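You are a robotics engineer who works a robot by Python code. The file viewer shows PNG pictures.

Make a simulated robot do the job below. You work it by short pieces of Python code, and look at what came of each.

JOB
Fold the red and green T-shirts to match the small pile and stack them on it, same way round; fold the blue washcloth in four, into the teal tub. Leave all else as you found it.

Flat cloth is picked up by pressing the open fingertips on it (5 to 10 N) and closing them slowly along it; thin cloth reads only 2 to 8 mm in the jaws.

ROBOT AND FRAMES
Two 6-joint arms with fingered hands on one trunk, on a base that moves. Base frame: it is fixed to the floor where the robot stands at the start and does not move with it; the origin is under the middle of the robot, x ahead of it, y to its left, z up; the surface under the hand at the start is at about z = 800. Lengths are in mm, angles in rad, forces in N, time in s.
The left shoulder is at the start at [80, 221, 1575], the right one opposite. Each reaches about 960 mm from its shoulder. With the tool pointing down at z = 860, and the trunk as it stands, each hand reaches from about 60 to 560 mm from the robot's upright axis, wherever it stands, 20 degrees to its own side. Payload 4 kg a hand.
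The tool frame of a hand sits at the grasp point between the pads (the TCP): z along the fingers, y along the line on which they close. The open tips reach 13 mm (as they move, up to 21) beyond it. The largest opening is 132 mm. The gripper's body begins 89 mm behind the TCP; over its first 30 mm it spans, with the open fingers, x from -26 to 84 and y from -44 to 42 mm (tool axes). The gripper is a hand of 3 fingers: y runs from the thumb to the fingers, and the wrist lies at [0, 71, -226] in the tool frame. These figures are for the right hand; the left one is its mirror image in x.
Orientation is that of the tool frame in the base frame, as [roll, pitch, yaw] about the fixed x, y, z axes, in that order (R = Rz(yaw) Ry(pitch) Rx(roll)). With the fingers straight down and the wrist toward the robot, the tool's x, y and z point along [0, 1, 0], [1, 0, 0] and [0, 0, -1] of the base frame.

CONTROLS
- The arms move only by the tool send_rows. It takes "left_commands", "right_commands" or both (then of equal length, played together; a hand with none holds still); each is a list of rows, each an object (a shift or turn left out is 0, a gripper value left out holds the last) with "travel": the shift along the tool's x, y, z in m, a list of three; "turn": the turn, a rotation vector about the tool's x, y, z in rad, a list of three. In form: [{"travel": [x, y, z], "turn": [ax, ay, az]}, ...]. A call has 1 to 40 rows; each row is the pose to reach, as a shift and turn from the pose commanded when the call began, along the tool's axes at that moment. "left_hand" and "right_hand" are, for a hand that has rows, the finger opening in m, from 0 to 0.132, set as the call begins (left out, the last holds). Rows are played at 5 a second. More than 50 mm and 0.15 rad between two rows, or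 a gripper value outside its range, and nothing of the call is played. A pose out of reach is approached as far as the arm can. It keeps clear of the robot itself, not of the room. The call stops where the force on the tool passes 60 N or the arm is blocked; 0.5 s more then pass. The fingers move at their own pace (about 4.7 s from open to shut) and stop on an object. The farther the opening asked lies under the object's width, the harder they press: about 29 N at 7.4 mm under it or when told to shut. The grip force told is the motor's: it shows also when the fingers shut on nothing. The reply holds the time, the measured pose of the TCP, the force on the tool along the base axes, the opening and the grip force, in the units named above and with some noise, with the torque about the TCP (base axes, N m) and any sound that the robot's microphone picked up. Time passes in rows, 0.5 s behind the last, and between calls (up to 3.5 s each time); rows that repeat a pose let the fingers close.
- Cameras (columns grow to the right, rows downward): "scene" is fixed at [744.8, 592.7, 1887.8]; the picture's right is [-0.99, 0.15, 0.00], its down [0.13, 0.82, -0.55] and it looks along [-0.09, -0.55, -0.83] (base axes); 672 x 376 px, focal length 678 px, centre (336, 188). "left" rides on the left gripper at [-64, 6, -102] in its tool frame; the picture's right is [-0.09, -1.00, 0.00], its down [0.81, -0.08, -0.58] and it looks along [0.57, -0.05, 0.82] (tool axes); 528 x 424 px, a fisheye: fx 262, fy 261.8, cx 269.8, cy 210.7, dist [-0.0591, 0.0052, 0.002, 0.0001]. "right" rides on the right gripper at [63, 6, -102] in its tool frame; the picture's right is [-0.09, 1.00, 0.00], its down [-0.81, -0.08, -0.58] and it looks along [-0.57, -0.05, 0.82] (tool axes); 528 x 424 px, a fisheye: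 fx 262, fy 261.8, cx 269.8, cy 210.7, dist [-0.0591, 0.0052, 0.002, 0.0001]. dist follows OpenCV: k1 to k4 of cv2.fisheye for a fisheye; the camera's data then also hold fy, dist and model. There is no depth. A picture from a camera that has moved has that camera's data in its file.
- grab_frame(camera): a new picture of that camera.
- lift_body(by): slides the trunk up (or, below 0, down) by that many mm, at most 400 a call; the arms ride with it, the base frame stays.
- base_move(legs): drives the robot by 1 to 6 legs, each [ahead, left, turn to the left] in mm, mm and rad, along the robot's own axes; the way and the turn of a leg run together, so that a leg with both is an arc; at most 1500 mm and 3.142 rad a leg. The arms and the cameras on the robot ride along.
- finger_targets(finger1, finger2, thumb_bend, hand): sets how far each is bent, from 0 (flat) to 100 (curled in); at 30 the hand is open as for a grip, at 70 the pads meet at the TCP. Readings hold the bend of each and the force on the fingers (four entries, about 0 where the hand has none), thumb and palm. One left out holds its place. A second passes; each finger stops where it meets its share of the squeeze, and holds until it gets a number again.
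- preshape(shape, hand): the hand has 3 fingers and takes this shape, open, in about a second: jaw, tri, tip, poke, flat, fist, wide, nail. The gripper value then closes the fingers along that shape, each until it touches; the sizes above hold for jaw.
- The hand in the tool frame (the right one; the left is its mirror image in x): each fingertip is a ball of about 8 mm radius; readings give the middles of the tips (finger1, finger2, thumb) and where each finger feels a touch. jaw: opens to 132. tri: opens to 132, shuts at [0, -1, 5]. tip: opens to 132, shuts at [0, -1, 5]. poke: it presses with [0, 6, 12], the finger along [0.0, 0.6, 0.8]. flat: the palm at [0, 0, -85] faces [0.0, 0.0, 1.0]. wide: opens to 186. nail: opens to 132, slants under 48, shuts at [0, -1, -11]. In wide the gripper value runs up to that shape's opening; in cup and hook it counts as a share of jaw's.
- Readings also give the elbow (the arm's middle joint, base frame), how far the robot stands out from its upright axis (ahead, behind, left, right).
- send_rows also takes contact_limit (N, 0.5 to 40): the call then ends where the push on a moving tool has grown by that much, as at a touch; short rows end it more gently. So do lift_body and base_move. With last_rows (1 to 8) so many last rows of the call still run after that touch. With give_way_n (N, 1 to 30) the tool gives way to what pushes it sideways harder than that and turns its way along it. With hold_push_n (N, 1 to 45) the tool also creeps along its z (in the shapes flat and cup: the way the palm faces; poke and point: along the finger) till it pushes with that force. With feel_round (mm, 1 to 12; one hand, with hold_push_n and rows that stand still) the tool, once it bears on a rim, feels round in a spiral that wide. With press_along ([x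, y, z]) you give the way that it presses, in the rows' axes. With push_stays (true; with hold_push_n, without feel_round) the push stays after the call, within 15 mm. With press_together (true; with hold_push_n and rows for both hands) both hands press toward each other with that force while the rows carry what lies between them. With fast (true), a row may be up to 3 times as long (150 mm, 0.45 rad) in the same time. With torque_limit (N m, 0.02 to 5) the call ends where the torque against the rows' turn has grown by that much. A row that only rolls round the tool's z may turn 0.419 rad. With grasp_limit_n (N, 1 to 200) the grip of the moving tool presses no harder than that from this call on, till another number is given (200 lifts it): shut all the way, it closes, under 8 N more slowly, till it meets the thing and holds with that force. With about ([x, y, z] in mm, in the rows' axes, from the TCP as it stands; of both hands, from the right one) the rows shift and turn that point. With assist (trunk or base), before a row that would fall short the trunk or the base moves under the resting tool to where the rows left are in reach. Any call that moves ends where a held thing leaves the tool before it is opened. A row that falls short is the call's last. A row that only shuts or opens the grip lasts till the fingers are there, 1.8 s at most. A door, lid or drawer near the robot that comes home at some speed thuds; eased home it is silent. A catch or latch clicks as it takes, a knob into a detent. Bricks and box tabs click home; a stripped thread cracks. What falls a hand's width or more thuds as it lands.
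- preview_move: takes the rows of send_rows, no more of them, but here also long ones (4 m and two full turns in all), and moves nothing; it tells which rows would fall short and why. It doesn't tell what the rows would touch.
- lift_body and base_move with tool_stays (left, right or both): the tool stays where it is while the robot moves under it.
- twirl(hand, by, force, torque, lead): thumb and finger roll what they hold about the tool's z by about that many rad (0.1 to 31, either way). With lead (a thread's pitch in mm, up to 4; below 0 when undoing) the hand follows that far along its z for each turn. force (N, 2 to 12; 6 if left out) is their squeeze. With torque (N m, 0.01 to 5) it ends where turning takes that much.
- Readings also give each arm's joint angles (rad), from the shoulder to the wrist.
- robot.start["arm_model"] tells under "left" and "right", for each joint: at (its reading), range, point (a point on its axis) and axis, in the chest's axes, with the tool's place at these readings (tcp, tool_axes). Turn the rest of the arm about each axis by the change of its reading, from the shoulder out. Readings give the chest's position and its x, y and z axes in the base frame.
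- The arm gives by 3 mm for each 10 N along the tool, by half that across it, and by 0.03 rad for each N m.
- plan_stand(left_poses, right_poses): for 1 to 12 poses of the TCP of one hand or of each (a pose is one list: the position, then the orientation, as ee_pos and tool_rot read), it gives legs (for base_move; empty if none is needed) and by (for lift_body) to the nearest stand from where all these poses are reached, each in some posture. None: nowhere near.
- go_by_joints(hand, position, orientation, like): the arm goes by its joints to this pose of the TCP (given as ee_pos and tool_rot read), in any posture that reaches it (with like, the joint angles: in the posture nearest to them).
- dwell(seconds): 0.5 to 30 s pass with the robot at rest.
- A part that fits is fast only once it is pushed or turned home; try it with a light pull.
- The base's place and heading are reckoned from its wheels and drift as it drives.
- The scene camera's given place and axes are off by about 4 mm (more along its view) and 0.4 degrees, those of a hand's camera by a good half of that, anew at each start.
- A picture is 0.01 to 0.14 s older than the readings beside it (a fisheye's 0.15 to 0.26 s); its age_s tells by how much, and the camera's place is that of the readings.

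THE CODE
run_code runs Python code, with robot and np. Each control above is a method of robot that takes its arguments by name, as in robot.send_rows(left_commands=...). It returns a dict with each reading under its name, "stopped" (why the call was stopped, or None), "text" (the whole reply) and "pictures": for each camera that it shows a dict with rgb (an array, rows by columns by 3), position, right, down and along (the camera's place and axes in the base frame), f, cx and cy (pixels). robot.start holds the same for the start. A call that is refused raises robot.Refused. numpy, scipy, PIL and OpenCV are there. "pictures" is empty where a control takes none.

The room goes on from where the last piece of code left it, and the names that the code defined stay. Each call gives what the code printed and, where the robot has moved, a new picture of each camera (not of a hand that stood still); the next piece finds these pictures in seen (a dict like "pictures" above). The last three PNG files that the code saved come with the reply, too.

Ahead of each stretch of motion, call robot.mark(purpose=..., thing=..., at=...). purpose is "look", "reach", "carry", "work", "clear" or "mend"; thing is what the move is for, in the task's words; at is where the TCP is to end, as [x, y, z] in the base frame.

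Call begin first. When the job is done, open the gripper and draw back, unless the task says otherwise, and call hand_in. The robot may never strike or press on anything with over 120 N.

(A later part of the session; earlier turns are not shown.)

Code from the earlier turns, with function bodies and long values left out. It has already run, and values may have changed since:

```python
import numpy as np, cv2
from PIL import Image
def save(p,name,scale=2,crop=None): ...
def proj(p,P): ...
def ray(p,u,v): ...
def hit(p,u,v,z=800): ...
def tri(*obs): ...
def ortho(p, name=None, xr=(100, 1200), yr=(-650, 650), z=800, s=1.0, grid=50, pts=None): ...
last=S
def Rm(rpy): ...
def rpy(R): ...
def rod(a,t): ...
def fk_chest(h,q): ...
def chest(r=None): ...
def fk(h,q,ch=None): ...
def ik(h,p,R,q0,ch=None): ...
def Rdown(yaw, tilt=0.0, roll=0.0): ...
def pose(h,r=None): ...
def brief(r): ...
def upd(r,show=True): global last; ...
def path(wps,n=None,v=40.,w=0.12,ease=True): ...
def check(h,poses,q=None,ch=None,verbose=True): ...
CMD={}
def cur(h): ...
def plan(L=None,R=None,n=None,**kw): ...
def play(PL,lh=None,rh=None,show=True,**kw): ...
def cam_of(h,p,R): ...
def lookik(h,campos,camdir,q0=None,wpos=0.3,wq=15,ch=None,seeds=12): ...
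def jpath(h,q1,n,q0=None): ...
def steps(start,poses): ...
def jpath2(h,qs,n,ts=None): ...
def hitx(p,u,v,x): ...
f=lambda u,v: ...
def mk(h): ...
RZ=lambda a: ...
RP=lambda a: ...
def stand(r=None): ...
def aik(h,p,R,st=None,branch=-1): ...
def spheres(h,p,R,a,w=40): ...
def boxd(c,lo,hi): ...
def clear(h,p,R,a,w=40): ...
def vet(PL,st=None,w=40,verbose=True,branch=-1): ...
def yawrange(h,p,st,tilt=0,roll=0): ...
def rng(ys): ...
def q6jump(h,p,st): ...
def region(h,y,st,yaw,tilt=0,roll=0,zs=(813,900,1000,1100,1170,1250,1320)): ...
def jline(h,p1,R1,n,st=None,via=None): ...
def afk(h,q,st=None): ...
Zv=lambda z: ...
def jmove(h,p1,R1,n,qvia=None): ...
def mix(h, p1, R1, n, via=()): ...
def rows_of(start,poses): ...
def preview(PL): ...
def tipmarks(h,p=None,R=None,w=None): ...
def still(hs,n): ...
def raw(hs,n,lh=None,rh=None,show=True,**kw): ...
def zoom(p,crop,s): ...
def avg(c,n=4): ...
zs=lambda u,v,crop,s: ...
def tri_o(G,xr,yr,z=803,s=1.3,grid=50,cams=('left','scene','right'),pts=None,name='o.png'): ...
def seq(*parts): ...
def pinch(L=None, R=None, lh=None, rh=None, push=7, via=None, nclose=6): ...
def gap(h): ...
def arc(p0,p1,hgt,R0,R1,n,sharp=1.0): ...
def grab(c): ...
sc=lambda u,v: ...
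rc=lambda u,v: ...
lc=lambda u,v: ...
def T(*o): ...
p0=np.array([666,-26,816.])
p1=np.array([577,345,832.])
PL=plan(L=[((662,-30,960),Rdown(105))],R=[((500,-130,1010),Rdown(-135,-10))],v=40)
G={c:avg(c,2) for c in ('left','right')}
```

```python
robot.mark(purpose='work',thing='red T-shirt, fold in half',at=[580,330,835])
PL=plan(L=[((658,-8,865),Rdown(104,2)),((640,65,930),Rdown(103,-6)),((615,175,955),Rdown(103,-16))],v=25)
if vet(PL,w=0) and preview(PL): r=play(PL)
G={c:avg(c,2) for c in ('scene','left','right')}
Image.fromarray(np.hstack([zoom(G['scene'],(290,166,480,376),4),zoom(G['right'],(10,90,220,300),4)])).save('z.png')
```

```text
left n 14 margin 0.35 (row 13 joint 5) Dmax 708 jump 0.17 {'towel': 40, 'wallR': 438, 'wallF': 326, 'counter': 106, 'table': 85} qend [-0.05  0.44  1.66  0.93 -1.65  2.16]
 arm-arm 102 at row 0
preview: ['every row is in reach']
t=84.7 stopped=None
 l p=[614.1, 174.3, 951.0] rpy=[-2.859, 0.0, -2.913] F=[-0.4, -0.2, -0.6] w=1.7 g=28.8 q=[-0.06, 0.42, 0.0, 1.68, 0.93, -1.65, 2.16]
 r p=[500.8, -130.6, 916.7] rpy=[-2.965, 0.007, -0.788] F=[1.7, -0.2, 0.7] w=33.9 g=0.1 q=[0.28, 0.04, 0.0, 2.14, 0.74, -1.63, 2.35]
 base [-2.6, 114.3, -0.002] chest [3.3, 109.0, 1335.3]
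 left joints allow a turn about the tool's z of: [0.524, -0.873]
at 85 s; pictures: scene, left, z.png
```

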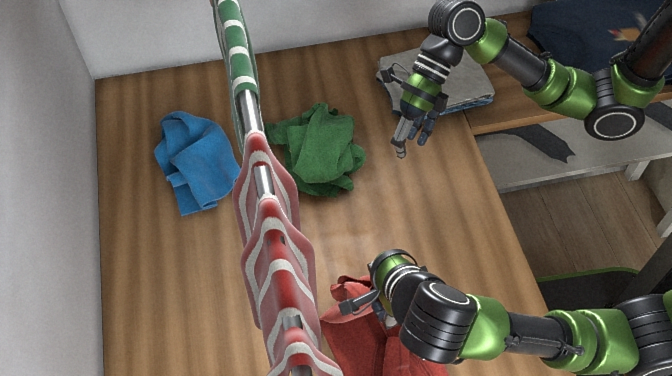

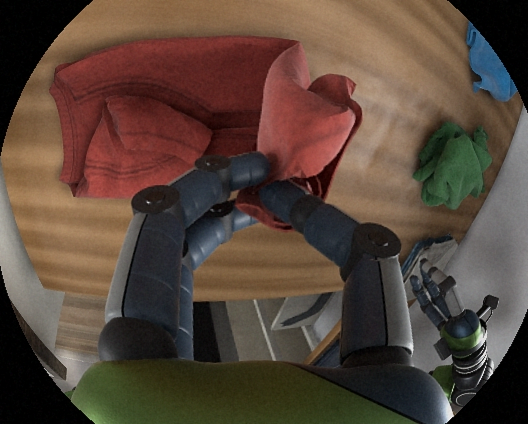

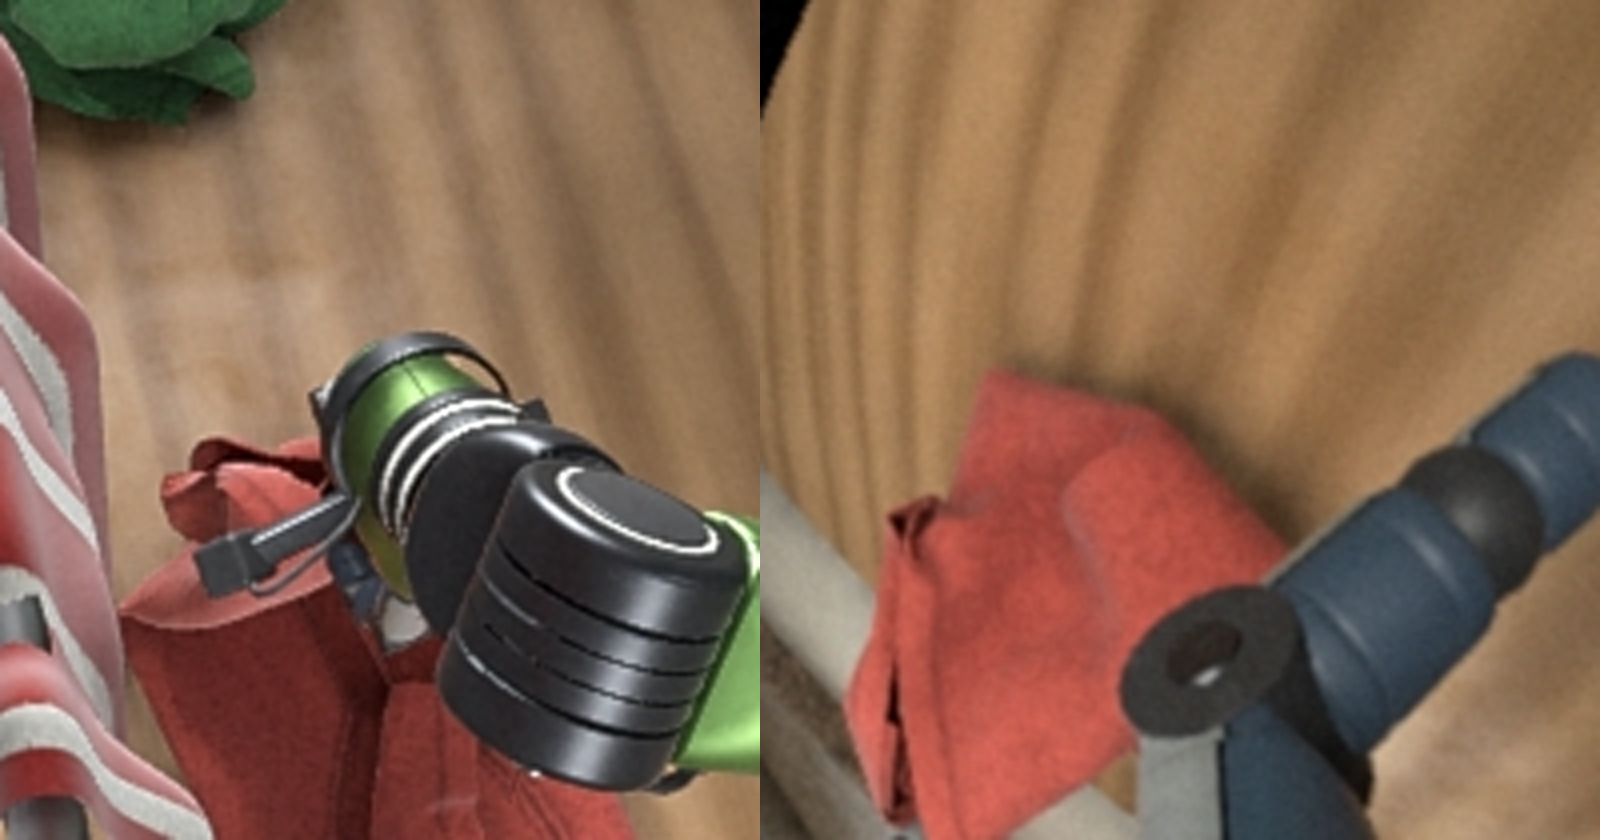

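```python
G={c:avg(c,5) for c in ('scene','left','right')}
def gam(im,g=0.7): return (255*(im/255.)**g).astype(np.uint8)
Image.fromarray(gam(zoom(G['left'],(30,10,400,260),4))).save('z.png')
ortho(G['left'],'o.png',xr=(440,760),yr=(0,420),z=806,s=2.5,grid=20)
```

```text
at 85 s; pictures: z.png, o.png
```

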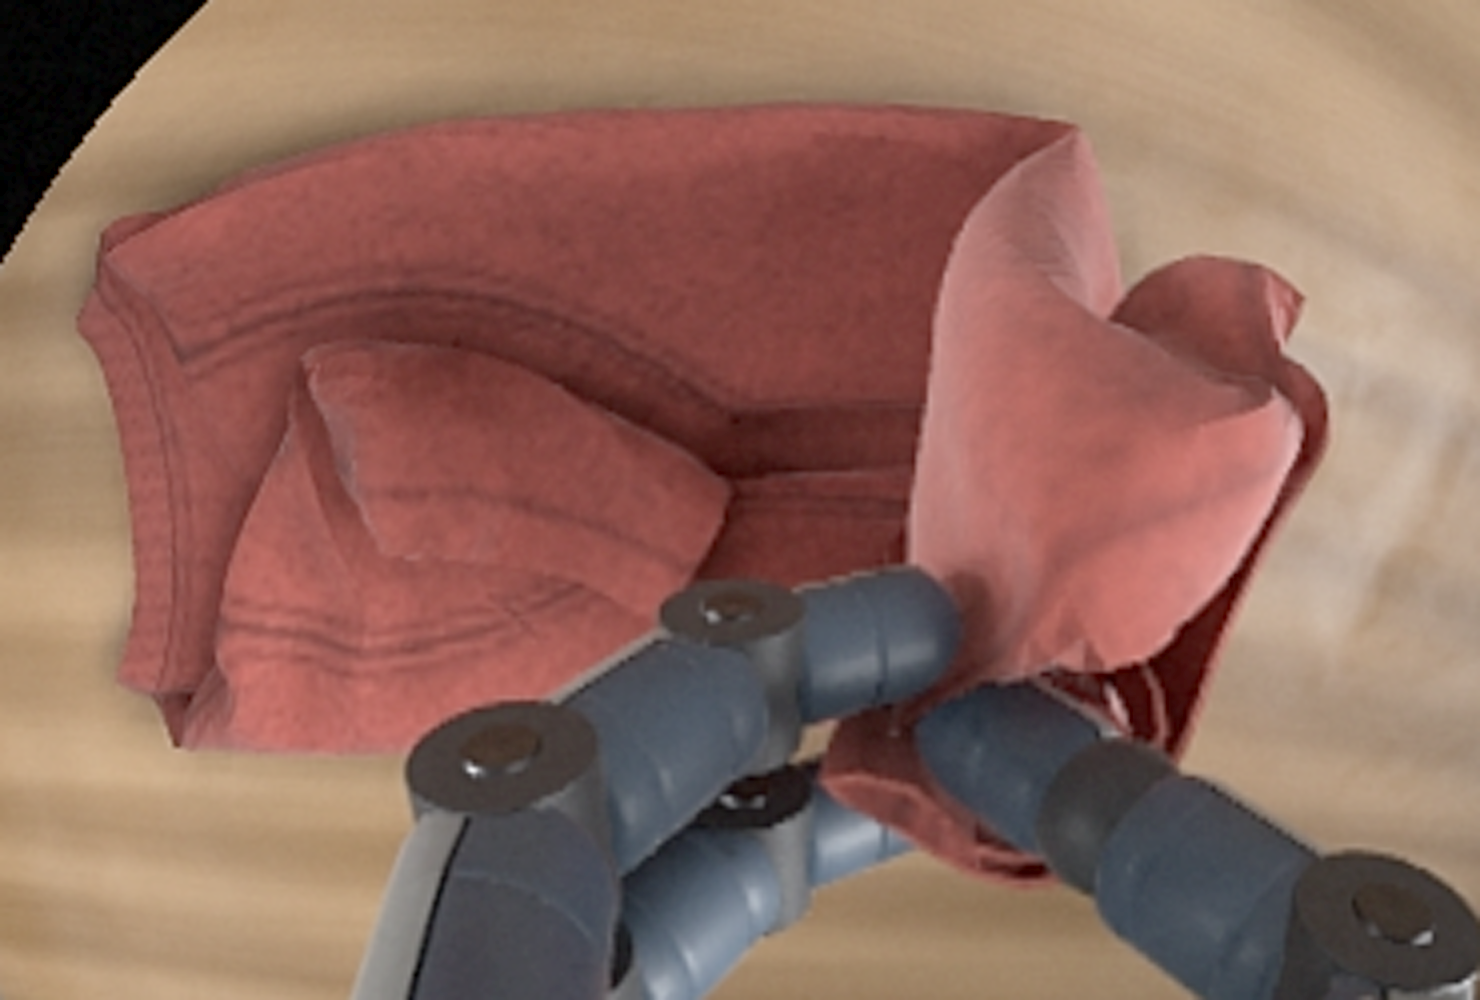

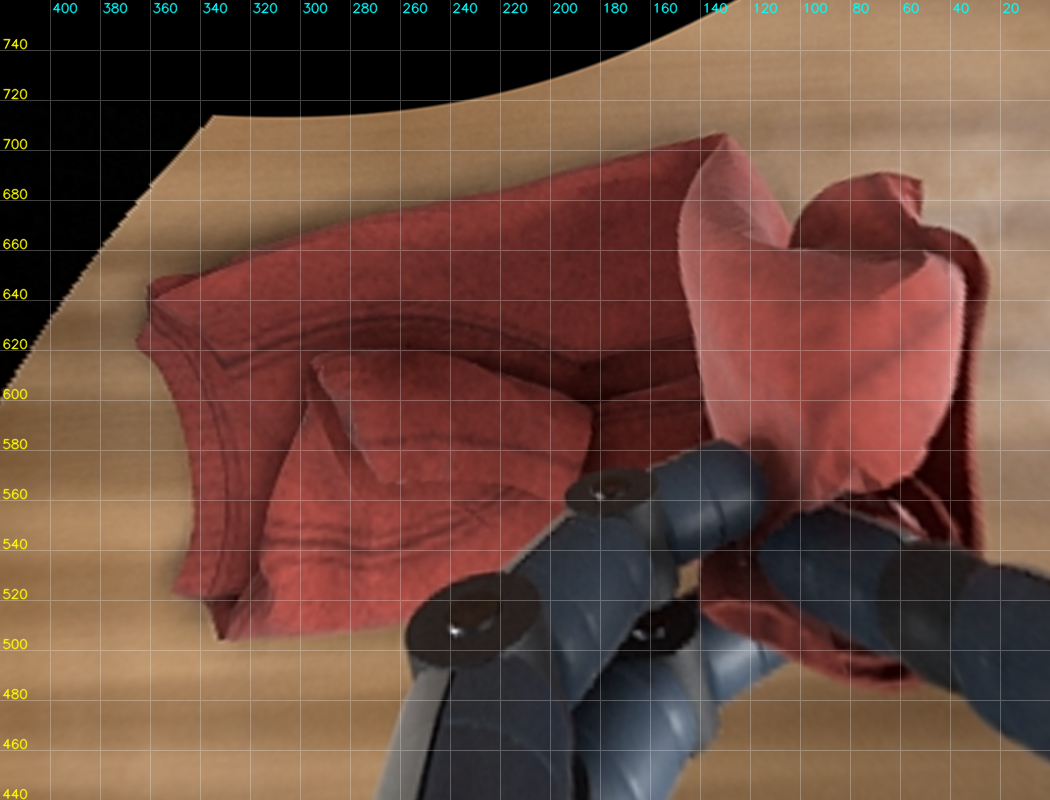

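```python
robot.mark(purpose='mend',thing='red T-shirt, hem laid back',at=[664,-48,826])
PL=plan(L=[((636,70,940),Rdown(103,-8)),((657,-25,895),Rdown(104,0)),((661,-38,850),Rdown(104,4)),((664,-48,826),Rdown(104,6))],v=25)
if vet(PL,w=0) and preview(PL): r=play(PL)
G={c:avg(c,2) for c in ('scene','left','right')}
Image.fromarray(np.hstack([gam(zoom(G['left'],(150,20,400,300),3)),zoom(G['right'],(30,40,240,250),4)])).save('z.png')
```

```text
left n 15 margin -0.04 (row 14 joint 3) Dmax 720 jump 0.19 {'towel': 36, 'wallR': 414, 'wallF': 326, 'counter': 110, 'table': 85} qend [-0.52  1.01  0.34  0.51 -0.98  2.13]
 arm-arm 93 at row 14
at 85 s; pictures: z.png
```

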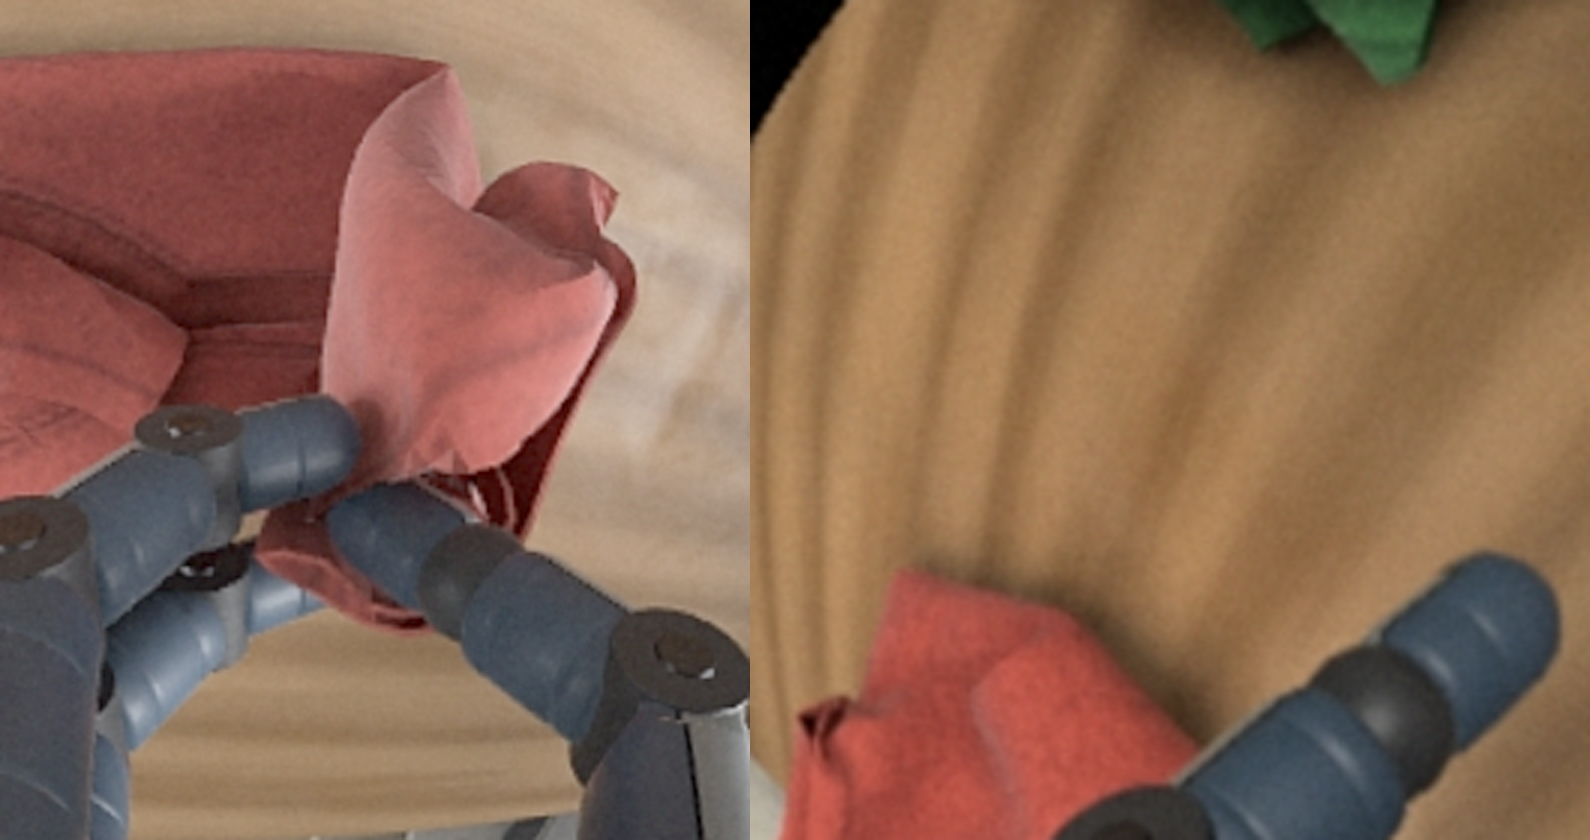

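```python
PL=plan(L=[((636,70,940),Rdown(103,-8)),((655,-25,895),Rdown(104,-2)),((658,-37,850),Rdown(104,0)),((660,-46,826),Rdown(104,0))],v=25)
if vet(PL,w=0) and preview(PL): r=play(PL)
G={c:avg(c,2) for c in ('scene','left','right')}
Image.fromarray(np.hstack([gam(zoom(G['left'],(150,20,400,300),3)),zoom(G['right'],(30,40,240,250),4)])).save('z.png')
```

```text
left n 15 margin 0.36 (row 0 joint 5) Dmax 703 jump 0.11 {'towel': 40, 'wallR': 428, 'wallF': 332, 'counter': 110, 'table': 86} qend [-0.5   0.84  0.66  0.57 -1.06  2.14]
 arm-arm 93 at row 14
preview: ['every row is in reach']
t=88.2 stopped=None
 l p=[659.3, -47.4, 822.2] rpy=[3.14, -0.003, -2.897] F=[0.0, 0.5, 0.1] w=1.7 g=28.9 q=[-0.5, 0.82, 0.0, 0.69, 0.57, -1.07, 2.15]
 r p=[500.8, -131.3, 916.5] rpy=[-2.963, 0.007, -0.788] F=[1.8, 0.2, 1.0] w=33.9 g=0.2 q=[0.28, 0.04, 0.0, 2.14, 0.74, -1.63, 2.35]
 base [-2.5, 114.3, -0.002] chest [3.6, 107.9, 1335.3]
 left joints allow a turn about the tool's z of: [0.349, -0.524]
at 88 s; pictures: scene, left, z.png
```

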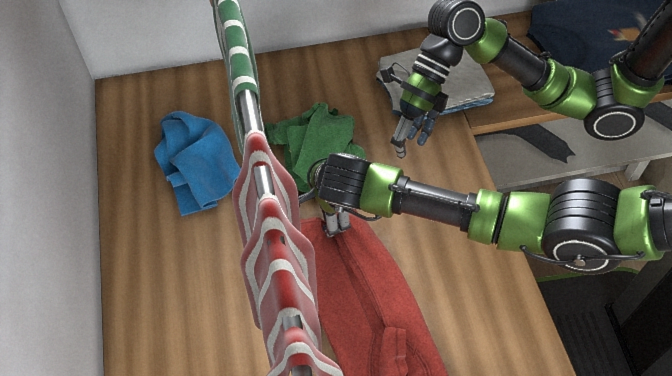

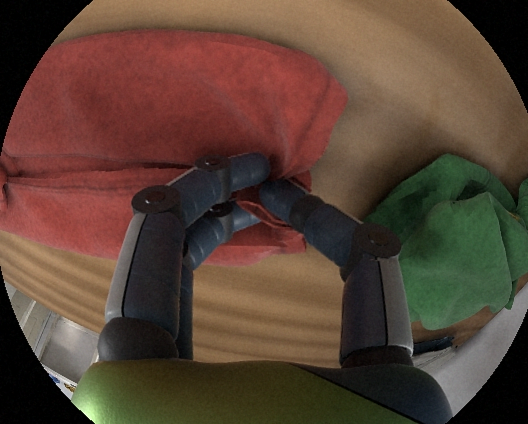

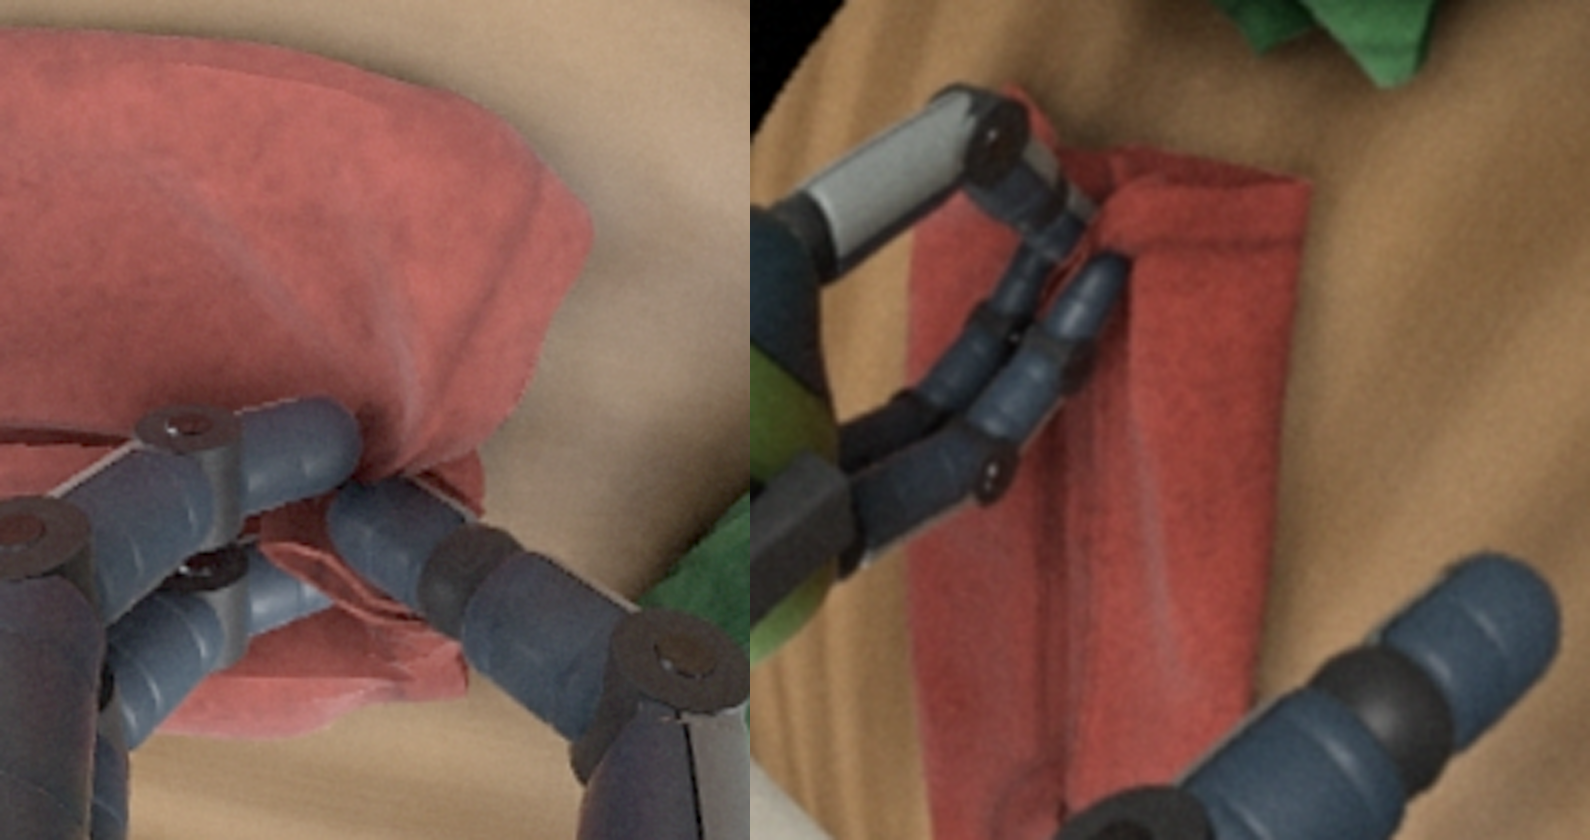

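```python
robot.mark(purpose='clear',thing='red T-shirt',at=[668,-48,890])
r=play(still(('left',),4),lh=30,show=False)
PL=plan(L=[((662,-55,850),Rdown(104,-3)),((668,-48,895),Rdown(104,-3))],v=25)
if vet(PL,w=30): r=play(PL)
G={c:avg(c,3) for c in ('scene','left','right')}
Image.fromarray(np.hstack([gam(zoom(G['left'],(100,20,400,300),3)),zoom(G['right'],(30,40,240,250),4)])).save('z.png')
tri_o(G,(460,780),(-120,380),s=1.25,z=807,grid=50)
```

```text
left n 5 margin 0.51 (row 0 joint 3) Dmax 699 jump 0.07 {'towel': 31, 'wallR': 409, 'wallF': 325, 'counter': 267, 'table': 94} qend [-0.48  0.81  0.9   0.57 -1.22  2.23]
 arm-arm 92 at row 0
t=91.3 stopped=None
 l p=[667.3, -48.8, 891.1] rpy=[-3.093, -0.004, -2.897] F=[-0.5, 0.0, -0.3] w=31.3 g=0.2 q=[-0.48, 0.8, 0.0, 0.92, 0.57, -1.23, 2.24]
 r p=[500.8, -131.2, 916.5] rpy=[-2.963, 0.007, -0.788] F=[1.4, 0.1, 0.7] w=33.9 g=0.1 q=[0.28, 0.04, 0.0, 2.14, 0.74, -1.63, 2.35]
 base [-2.6, 114.3, -0.002] chest [3.6, 108.1, 1335.3]
 left joints allow a turn about the tool's z of: [0.698, -0.524]
at 91 s; pictures: scene, left, z.png, o.png
```

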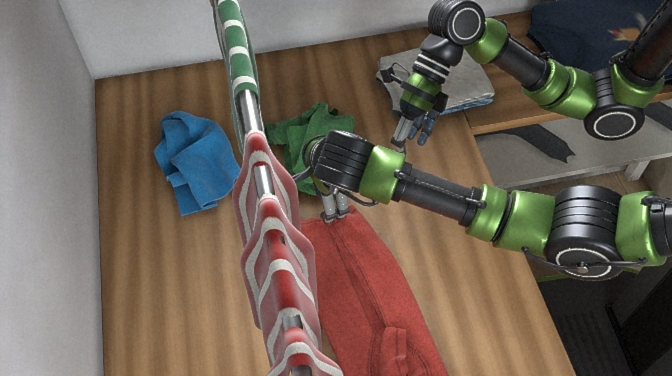

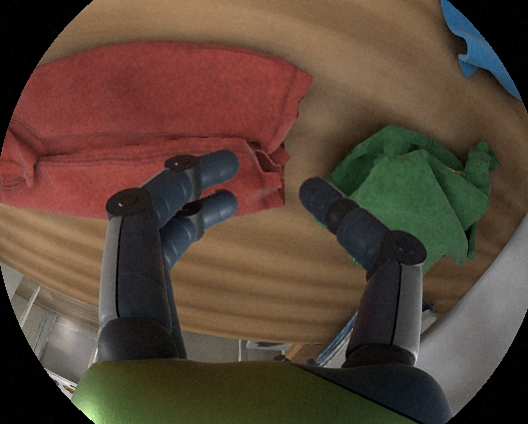

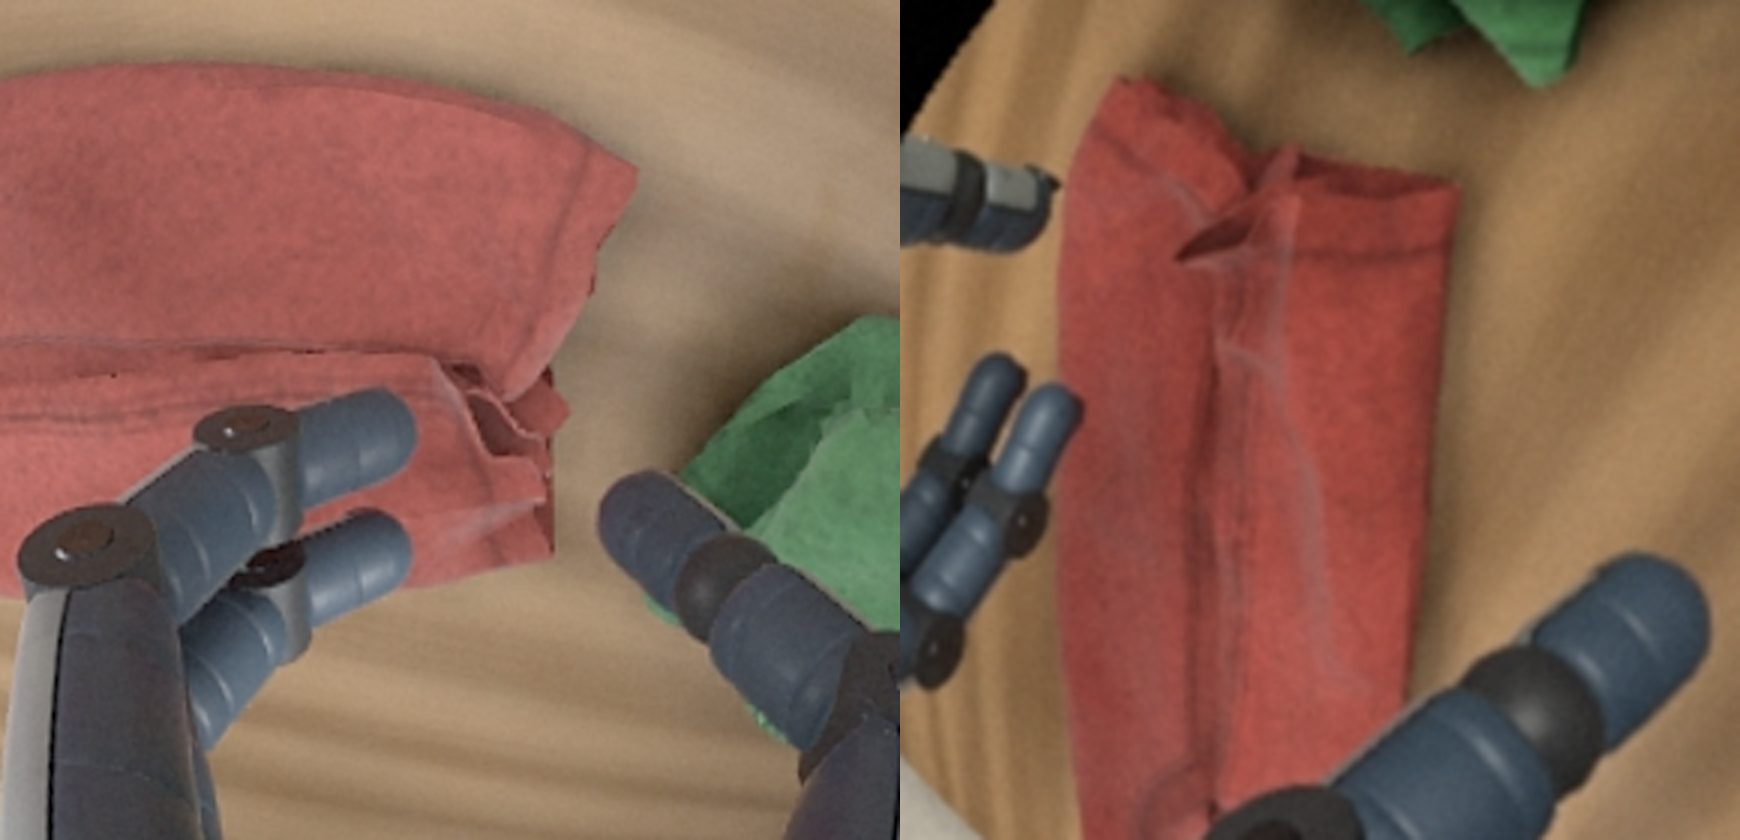

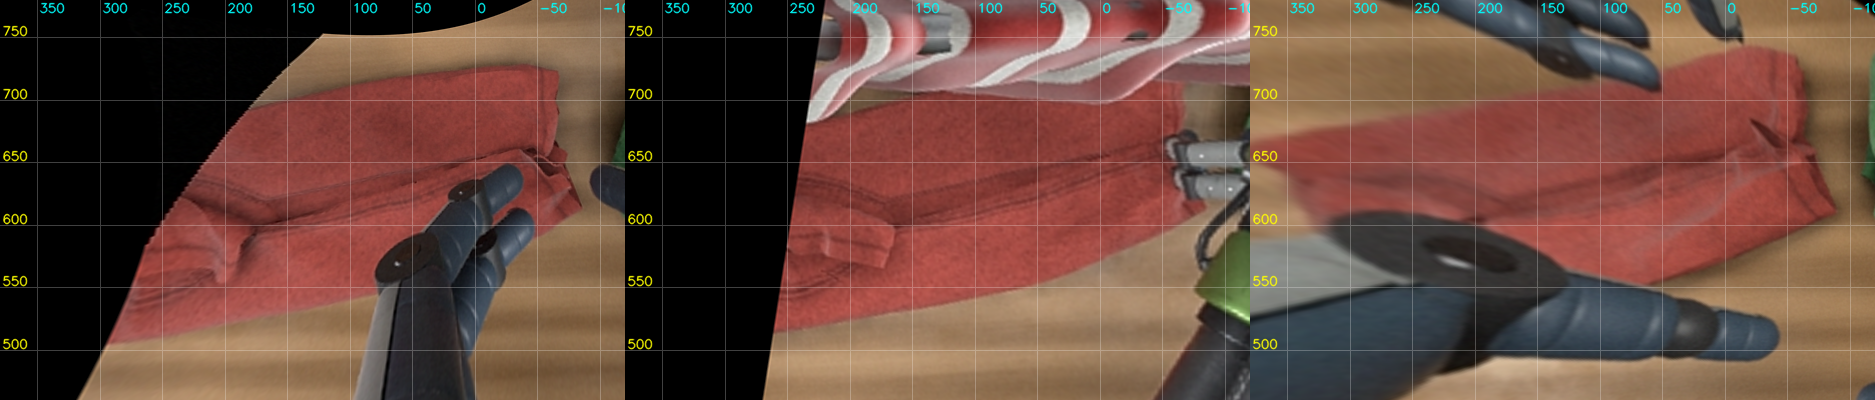

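```python
robot.mark(purpose='reach',thing='red T-shirt, near hem corner',at=[615,-57,818])
PL=plan(L=[((675,20,915),Rdown(108,-8)),((680,90,900),Rdown(112,-12))],R=[((560,-90,905),Rdown(-105,-6,-12)),((613,-58,865),Rdown(-76,-4,-6))],v=25)
if vet(PL,w=34) and preview(PL):
    r=play(PL)
    G={c:avg(c,2) for c in ('scene','left','right')}
    ortho(G['right'],'o.png',xr=(560,760),yr=(-130,50),z=806,s=4,grid=20,pts=tipmarks('right',np.array([615,-57,0.]),Rdown(-72),34))
```

```text
left n 12 margin 0.68 (row 8 joint 5) Dmax 675 jump 0.06 {'towel': 27, 'wallR': 420, 'wallF': 314, 'counter': 159, 'table': 158} qend [-0.23  0.57  1.3   0.73 -1.32  2.2 ]
right n 12 margin -0.00 (row 11 joint 5) Dmax 632 jump 0.11 {'towel': 49, 'wallR': 253, 'wallF': 361, 'counter': 488, 'table': 77} qend [ 0.04  0.58  1.22  0.79 -2.01  1.6 ]
 arm-arm 79 at row 11
at 91 s; pictures: none, as the robot has not moved
```

```python
brief(last)
robot.mark(purpose='reach',thing='red T-shirt, near hem corner',at=[615,-57,818])
PL=plan(L=[((675,20,915),Rdown(108,-8)),((680,90,900),Rdown(112,-12))],R=[((560,-90,905),Rdown(-105,-6,10)),((613,-58,865),Rdown(-76,-4,6))],v=25)
if vet(PL,w=34) and preview(PL):
    r=play(PL)
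    G={c:avg(c,2) for c in ('scene','left','right')}
    ortho(G['right'],'o.png',xr=(560,760),yr=(-130,50),z=806,s=4,grid=20,pts=tipmarks('right',np.array([615,-57,0.]),Rdown(-72),34))
```

```text
t=91.3 stopped=None
 l p=[667.3, -48.8, 891.1] rpy=[-3.093, -0.004, -2.897] F=[-0.5, 0.0, -0.3] w=31.3 g=0.2 q=[-0.48, 0.8, 0.0, 0.92, 0.57, -1.23, 2.24]
 r p=[500.8, -131.2, 916.5] rpy=[-2.963, 0.007, -0.788] F=[1.4, 0.1, 0.7] w=33.9 g=0.1 q=[0.28, 0.04, 0.0, 2.14, 0.74, -1.63, 2.35]
 base [-2.6, 114.3, -0.002] chest [3.6, 108.1, 1335.3]
 left joints allow a turn about the tool's z of: [0.698, -0.524]
left n 12 margin 0.68 (row 8 joint 5) Dmax 675 jump 0.06 {'towel': 27, 'wallR': 420, 'wallF': 314, 'counter': 159, 'table': 158} qend [-0.23  0.57  1.3   0.73 -1.32  2.2 ]
right n 12 margin 0.08 (row 11 joint 5) Dmax 591 jump 0.10 {'towel': 86, 'wallR': 259, 'wallF': 387, 'counter': 490, 'table': 77} qend [ 0.06  0.45  1.43  0.82 -1.93  1.51]
 arm-arm 89 at row 11
preview: ['every row is in reach']
t=94.1 stopped=None
 l p=[679.1, 89.3, 896.2] rpy=[-2.936, -0.003, -2.757] F=[0.0, -0.7, -0.4] w=31.3 g=0.0 q=[-0.24, 0.56, 0.0, 1.32, 0.72, -1.32, 2.22]
 r p=[613.3, -58.0, 865.0] rpy=[-3.073, -0.099, 0.236] F=[0.5, 0.4, 1.3] w=33.9 g=0.1 q=[0.06, 0.44, 0.0, 1.46, 0.82, -1.94, 1.52]
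 base [-2.6, 114.3, -0.002] chest [4.4, 108.9, 1335.3]
 left joints allow a turn about the tool's z of: [1.396, -0.698] | right joints allow a turn about the tool's z of: [1.571, 0.0]
at 94 s; pictures: scene, right, left, o.png
```

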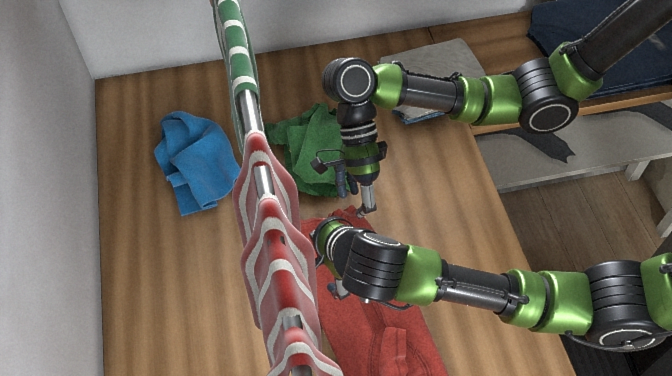

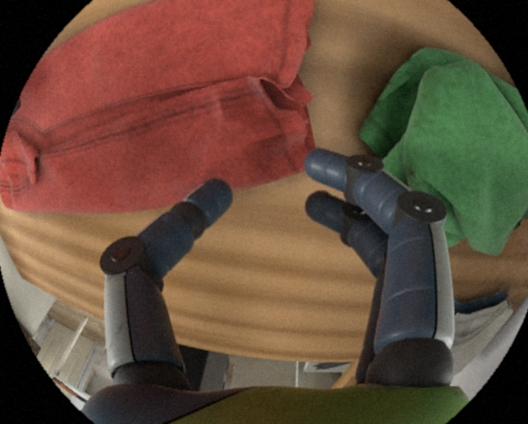

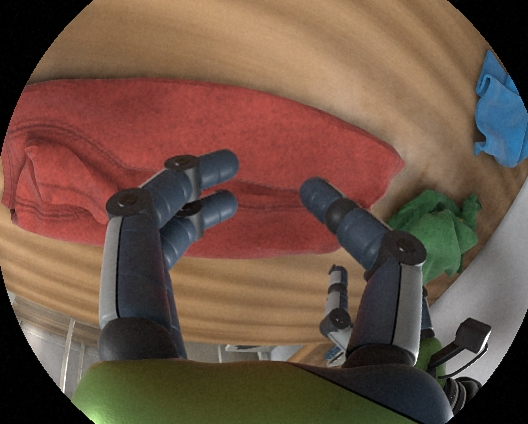

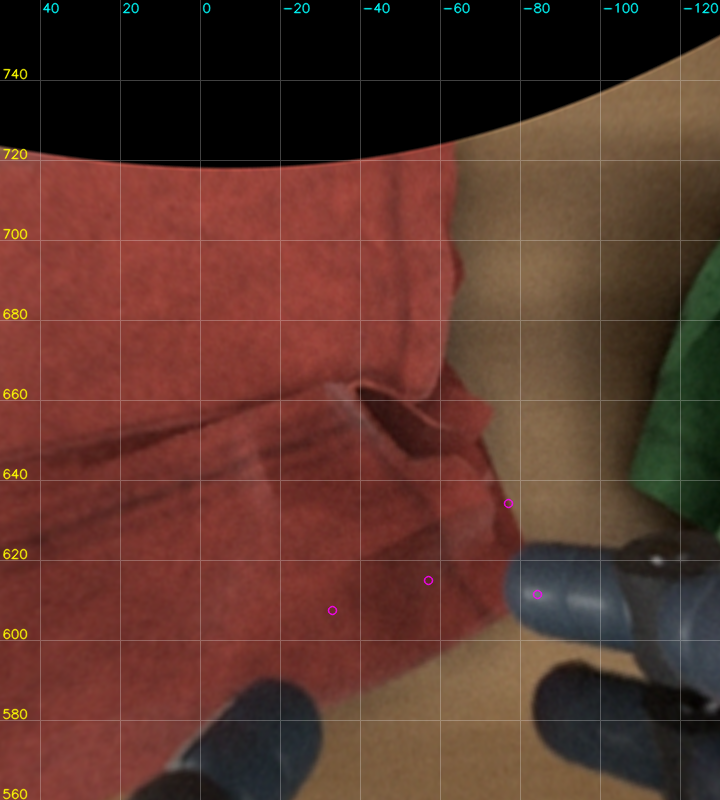

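```python
r=pinch(R=((614,-57,820),Rdown(-76,-3,3)))
robot.mark(purpose='work',thing='red T-shirt, near hem corner',at=[540,-58,828])
PL=plan(R=[((595,-60,830),Rdown(-80,-3,10)),((540,-60,830),Rdown(-88,-3,22))],v=15)
if vet(PL,w=0) and preview(PL): r=play(PL)
G={c:avg(c,2) for c in ('scene','left','right')}
tri_o(G,(460,780),(-120,380),s=1.25,z=807,grid=50)
```

```text
press [([614.2, -57.0, 816.8], 4.6)]
right shut [614.7, -56.5, 815.7] F [0.1, 0.7, 6.6] w 0.0 g 28.3 gap 12.5
right n 8 margin 0.16 (row 0 joint 5) Dmax 611 jump 0.11 {'towel': 112, 'wallR': 309, 'wallF': 387, 'counter': 498, 'table': 80} qend [ 0.08  0.02  1.88  0.79 -1.6   1.47]
 arm-arm 86 at row 0
preview: ['every row is in reach']
t=102.0 stopped=None
 l p=[679.2, 89.2, 896.3] rpy=[-2.936, -0.003, -2.757] F=[-0.3, -1.1, -0.7] w=31.3 g=0.1 q=[-0.24, 0.56, 0.0, 1.31, 0.72, -1.32, 2.21]
 r p=[539.6, -60.5, 827.3] rpy=[-3.087, -0.38, 0.018] F=[1.6, -0.2, 1.0] w=0.0 g=28.8 q=[0.09, 0.01, 0.0, 1.89, 0.79, -1.6, 1.46]
 base [-2.6, 114.3, -0.002] chest [3.5, 108.8, 1335.3]
 right joints allow a turn about the tool's z of: [1.396, -0.698]
at 102 s; pictures: scene, right, o.png
```

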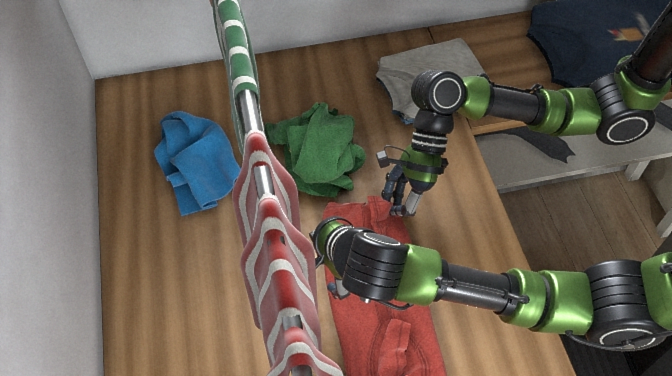

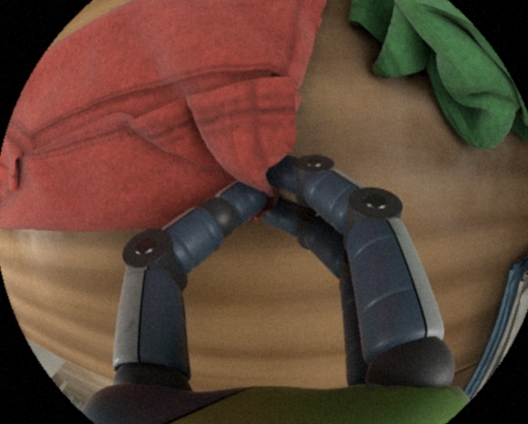

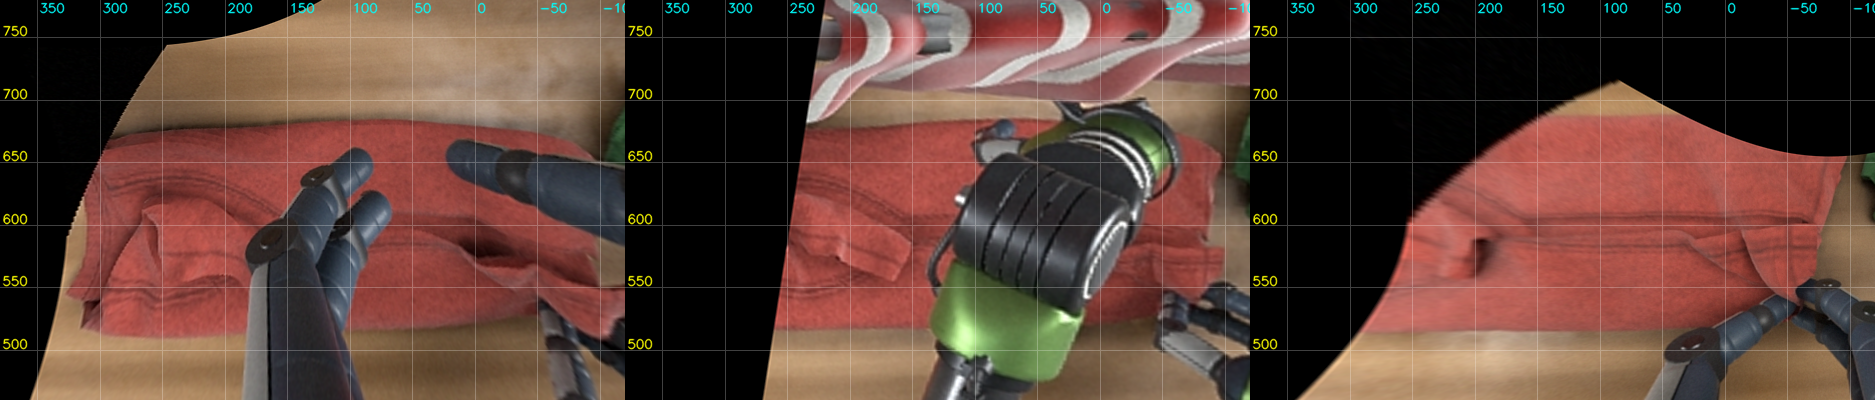

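```python
robot.mark(purpose='reach',thing='red T-shirt, far hem corner',at=[652,-69,818])
print([round(aik('left',np.array([652,-69,815.]),Rdown(y,t,ro))['D']) for y,t,ro in ((92,4,-7),(96,3,-8),(100,2,-8))])
PL=plan(L=[((662,-20,885),Rdown(100,-3,-4)),((653,-68,860),Rdown(96,3,-8))],v=25)
if vet(PL,w=31) and preview(PL):
    r=play(PL)
    G={c:avg(c,2) for c in ('scene','left','right')}
    ortho(G['left'],'o.png',xr=(520,720),yr=(-130,50),z=806,s=4,grid=20,pts=tipmarks('left'))
```

```text
[707, 701, 698]
left n 9 margin 0.66 (row 8 joint 3) Dmax 684 jump 0.07 {'towel': 41, 'wallR': 390, 'wallF': 316, 'counter': 165, 'table': 119} qend [-0.57  0.79  0.86  0.46 -1.16  2.11]
 arm-arm 19 at row 8
preview: ['every row is in reach']
t=104.3 stopped=None
 l p=[651.9, -69.0, 856.2] rpy=[3.091, 0.138, -3.044] F=[-0.5, -0.2, -0.4] w=31.3 g=0.1 q=[-0.57, 0.77, 0.0, 0.88, 0.46, -1.17, 2.12]
 r p=[539.4, -60.6, 827.3] rpy=[-3.087, -0.38, 0.02] F=[1.8, -0.4, 1.4] w=0.0 g=29.2 q=[0.09, 0.01, 0.0, 1.89, 0.79, -1.6, 1.46]
 base [-2.6, 114.3, -0.002] chest [3.5, 108.0, 1335.3]
 left joints allow a turn about the tool's z of: [0.524, -0.698]
at 104 s; pictures: scene, left, o.png
```

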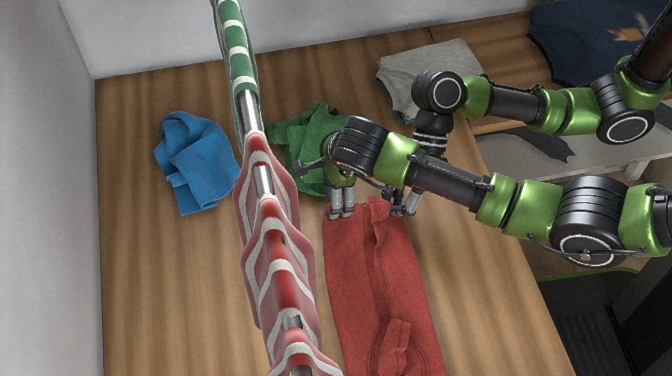

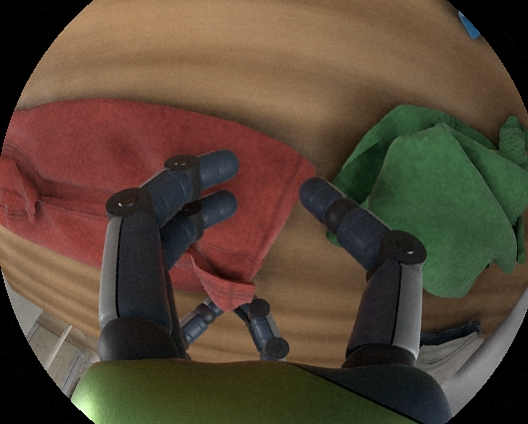

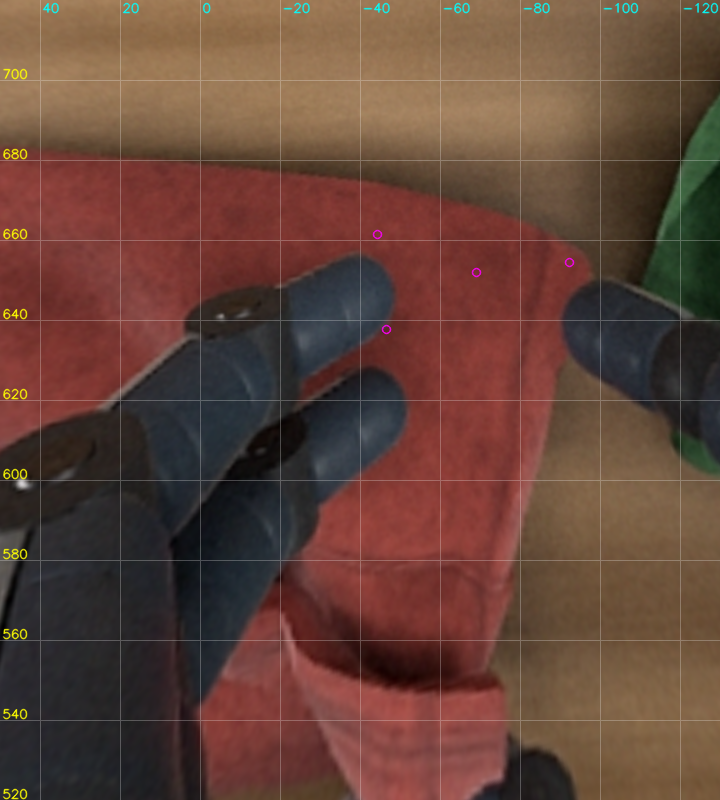

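```python
r=pinch(L=((653,-71,819),Rdown(96,2,-8)))
robot.mark(purpose='work',thing='red T-shirt, fold in half',at=[665,300,840])
PL=plan(L=[((660,-55,850),Rdown(96,0,-8)),((664,-25,885),Rdown(95,-3,-8))],R=[((530,-48,855),Rdown(-88,-3,20)),((522,-22,885),Rdown(-88,-3,18))],v=15)
if vet(PL,w=0) and preview(PL): r=play(PL)
G={c:avg(c,2) for c in ('scene','left','right')}
Image.fromarray(np.hstack([gam(zoom(G['left'],(120,80,400,360),3)),gam(zoom(G['right'],(120,0,400,280),3))])).save('z.png')
```

```text
press [([652.8, -71.9, 817.6], 7.1)]
left shut [652.8, -71.6, 817.2] F [0.2, 1.8, 6.6] w 0.0 g 28.7 gap 12.6
left n 8 margin 0.52 (row 0 joint 3) Dmax 698 jump 0.06 {'towel': 56, 'wallR': 401, 'wallF': 340, 'counter': 233, 'table': 81} qend [-0.46  0.7   1.07  0.58 -1.27  2.05]
right n 8 margin 0.30 (row 7 joint 5) Dmax 483 jump 0.04 {'towel': 219, 'wallR': 320, 'wallF': 496, 'counter': 464, 'table': 84} qend [-0.02  0.06  2.01  0.76 -1.71  1.7 ]
 arm-arm 13 at row 0
preview: ['every row is in reach']
t=111.9 stopped=None
 l p=[663.5, -25.0, 881.6] rpy=[-3.09, 0.138, -3.042] F=[-1.9, 0.4, -0.1] w=0.0 g=28.9 q=[-0.47, 0.68, 0.0, 1.1, 0.57, -1.27, 2.06]
 r p=[522.3, -22.2, 882.1] rpy=[-3.092, -0.312, 0.016] F=[2.4, -0.9, 0.2] w=0.0 g=28.8 q=[-0.02, 0.04, 0.0, 2.03, 0.76, -1.71, 1.7]
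 base [-2.6, 114.3, -0.002] chest [3.6, 108.6, 1335.3]
 left joints allow a turn about the tool's z of: [1.047, -0.698] | right joints allow a turn about the tool's z of: [1.222, -0.349]
at 113 s; pictures: scene, right, left, z.png
```

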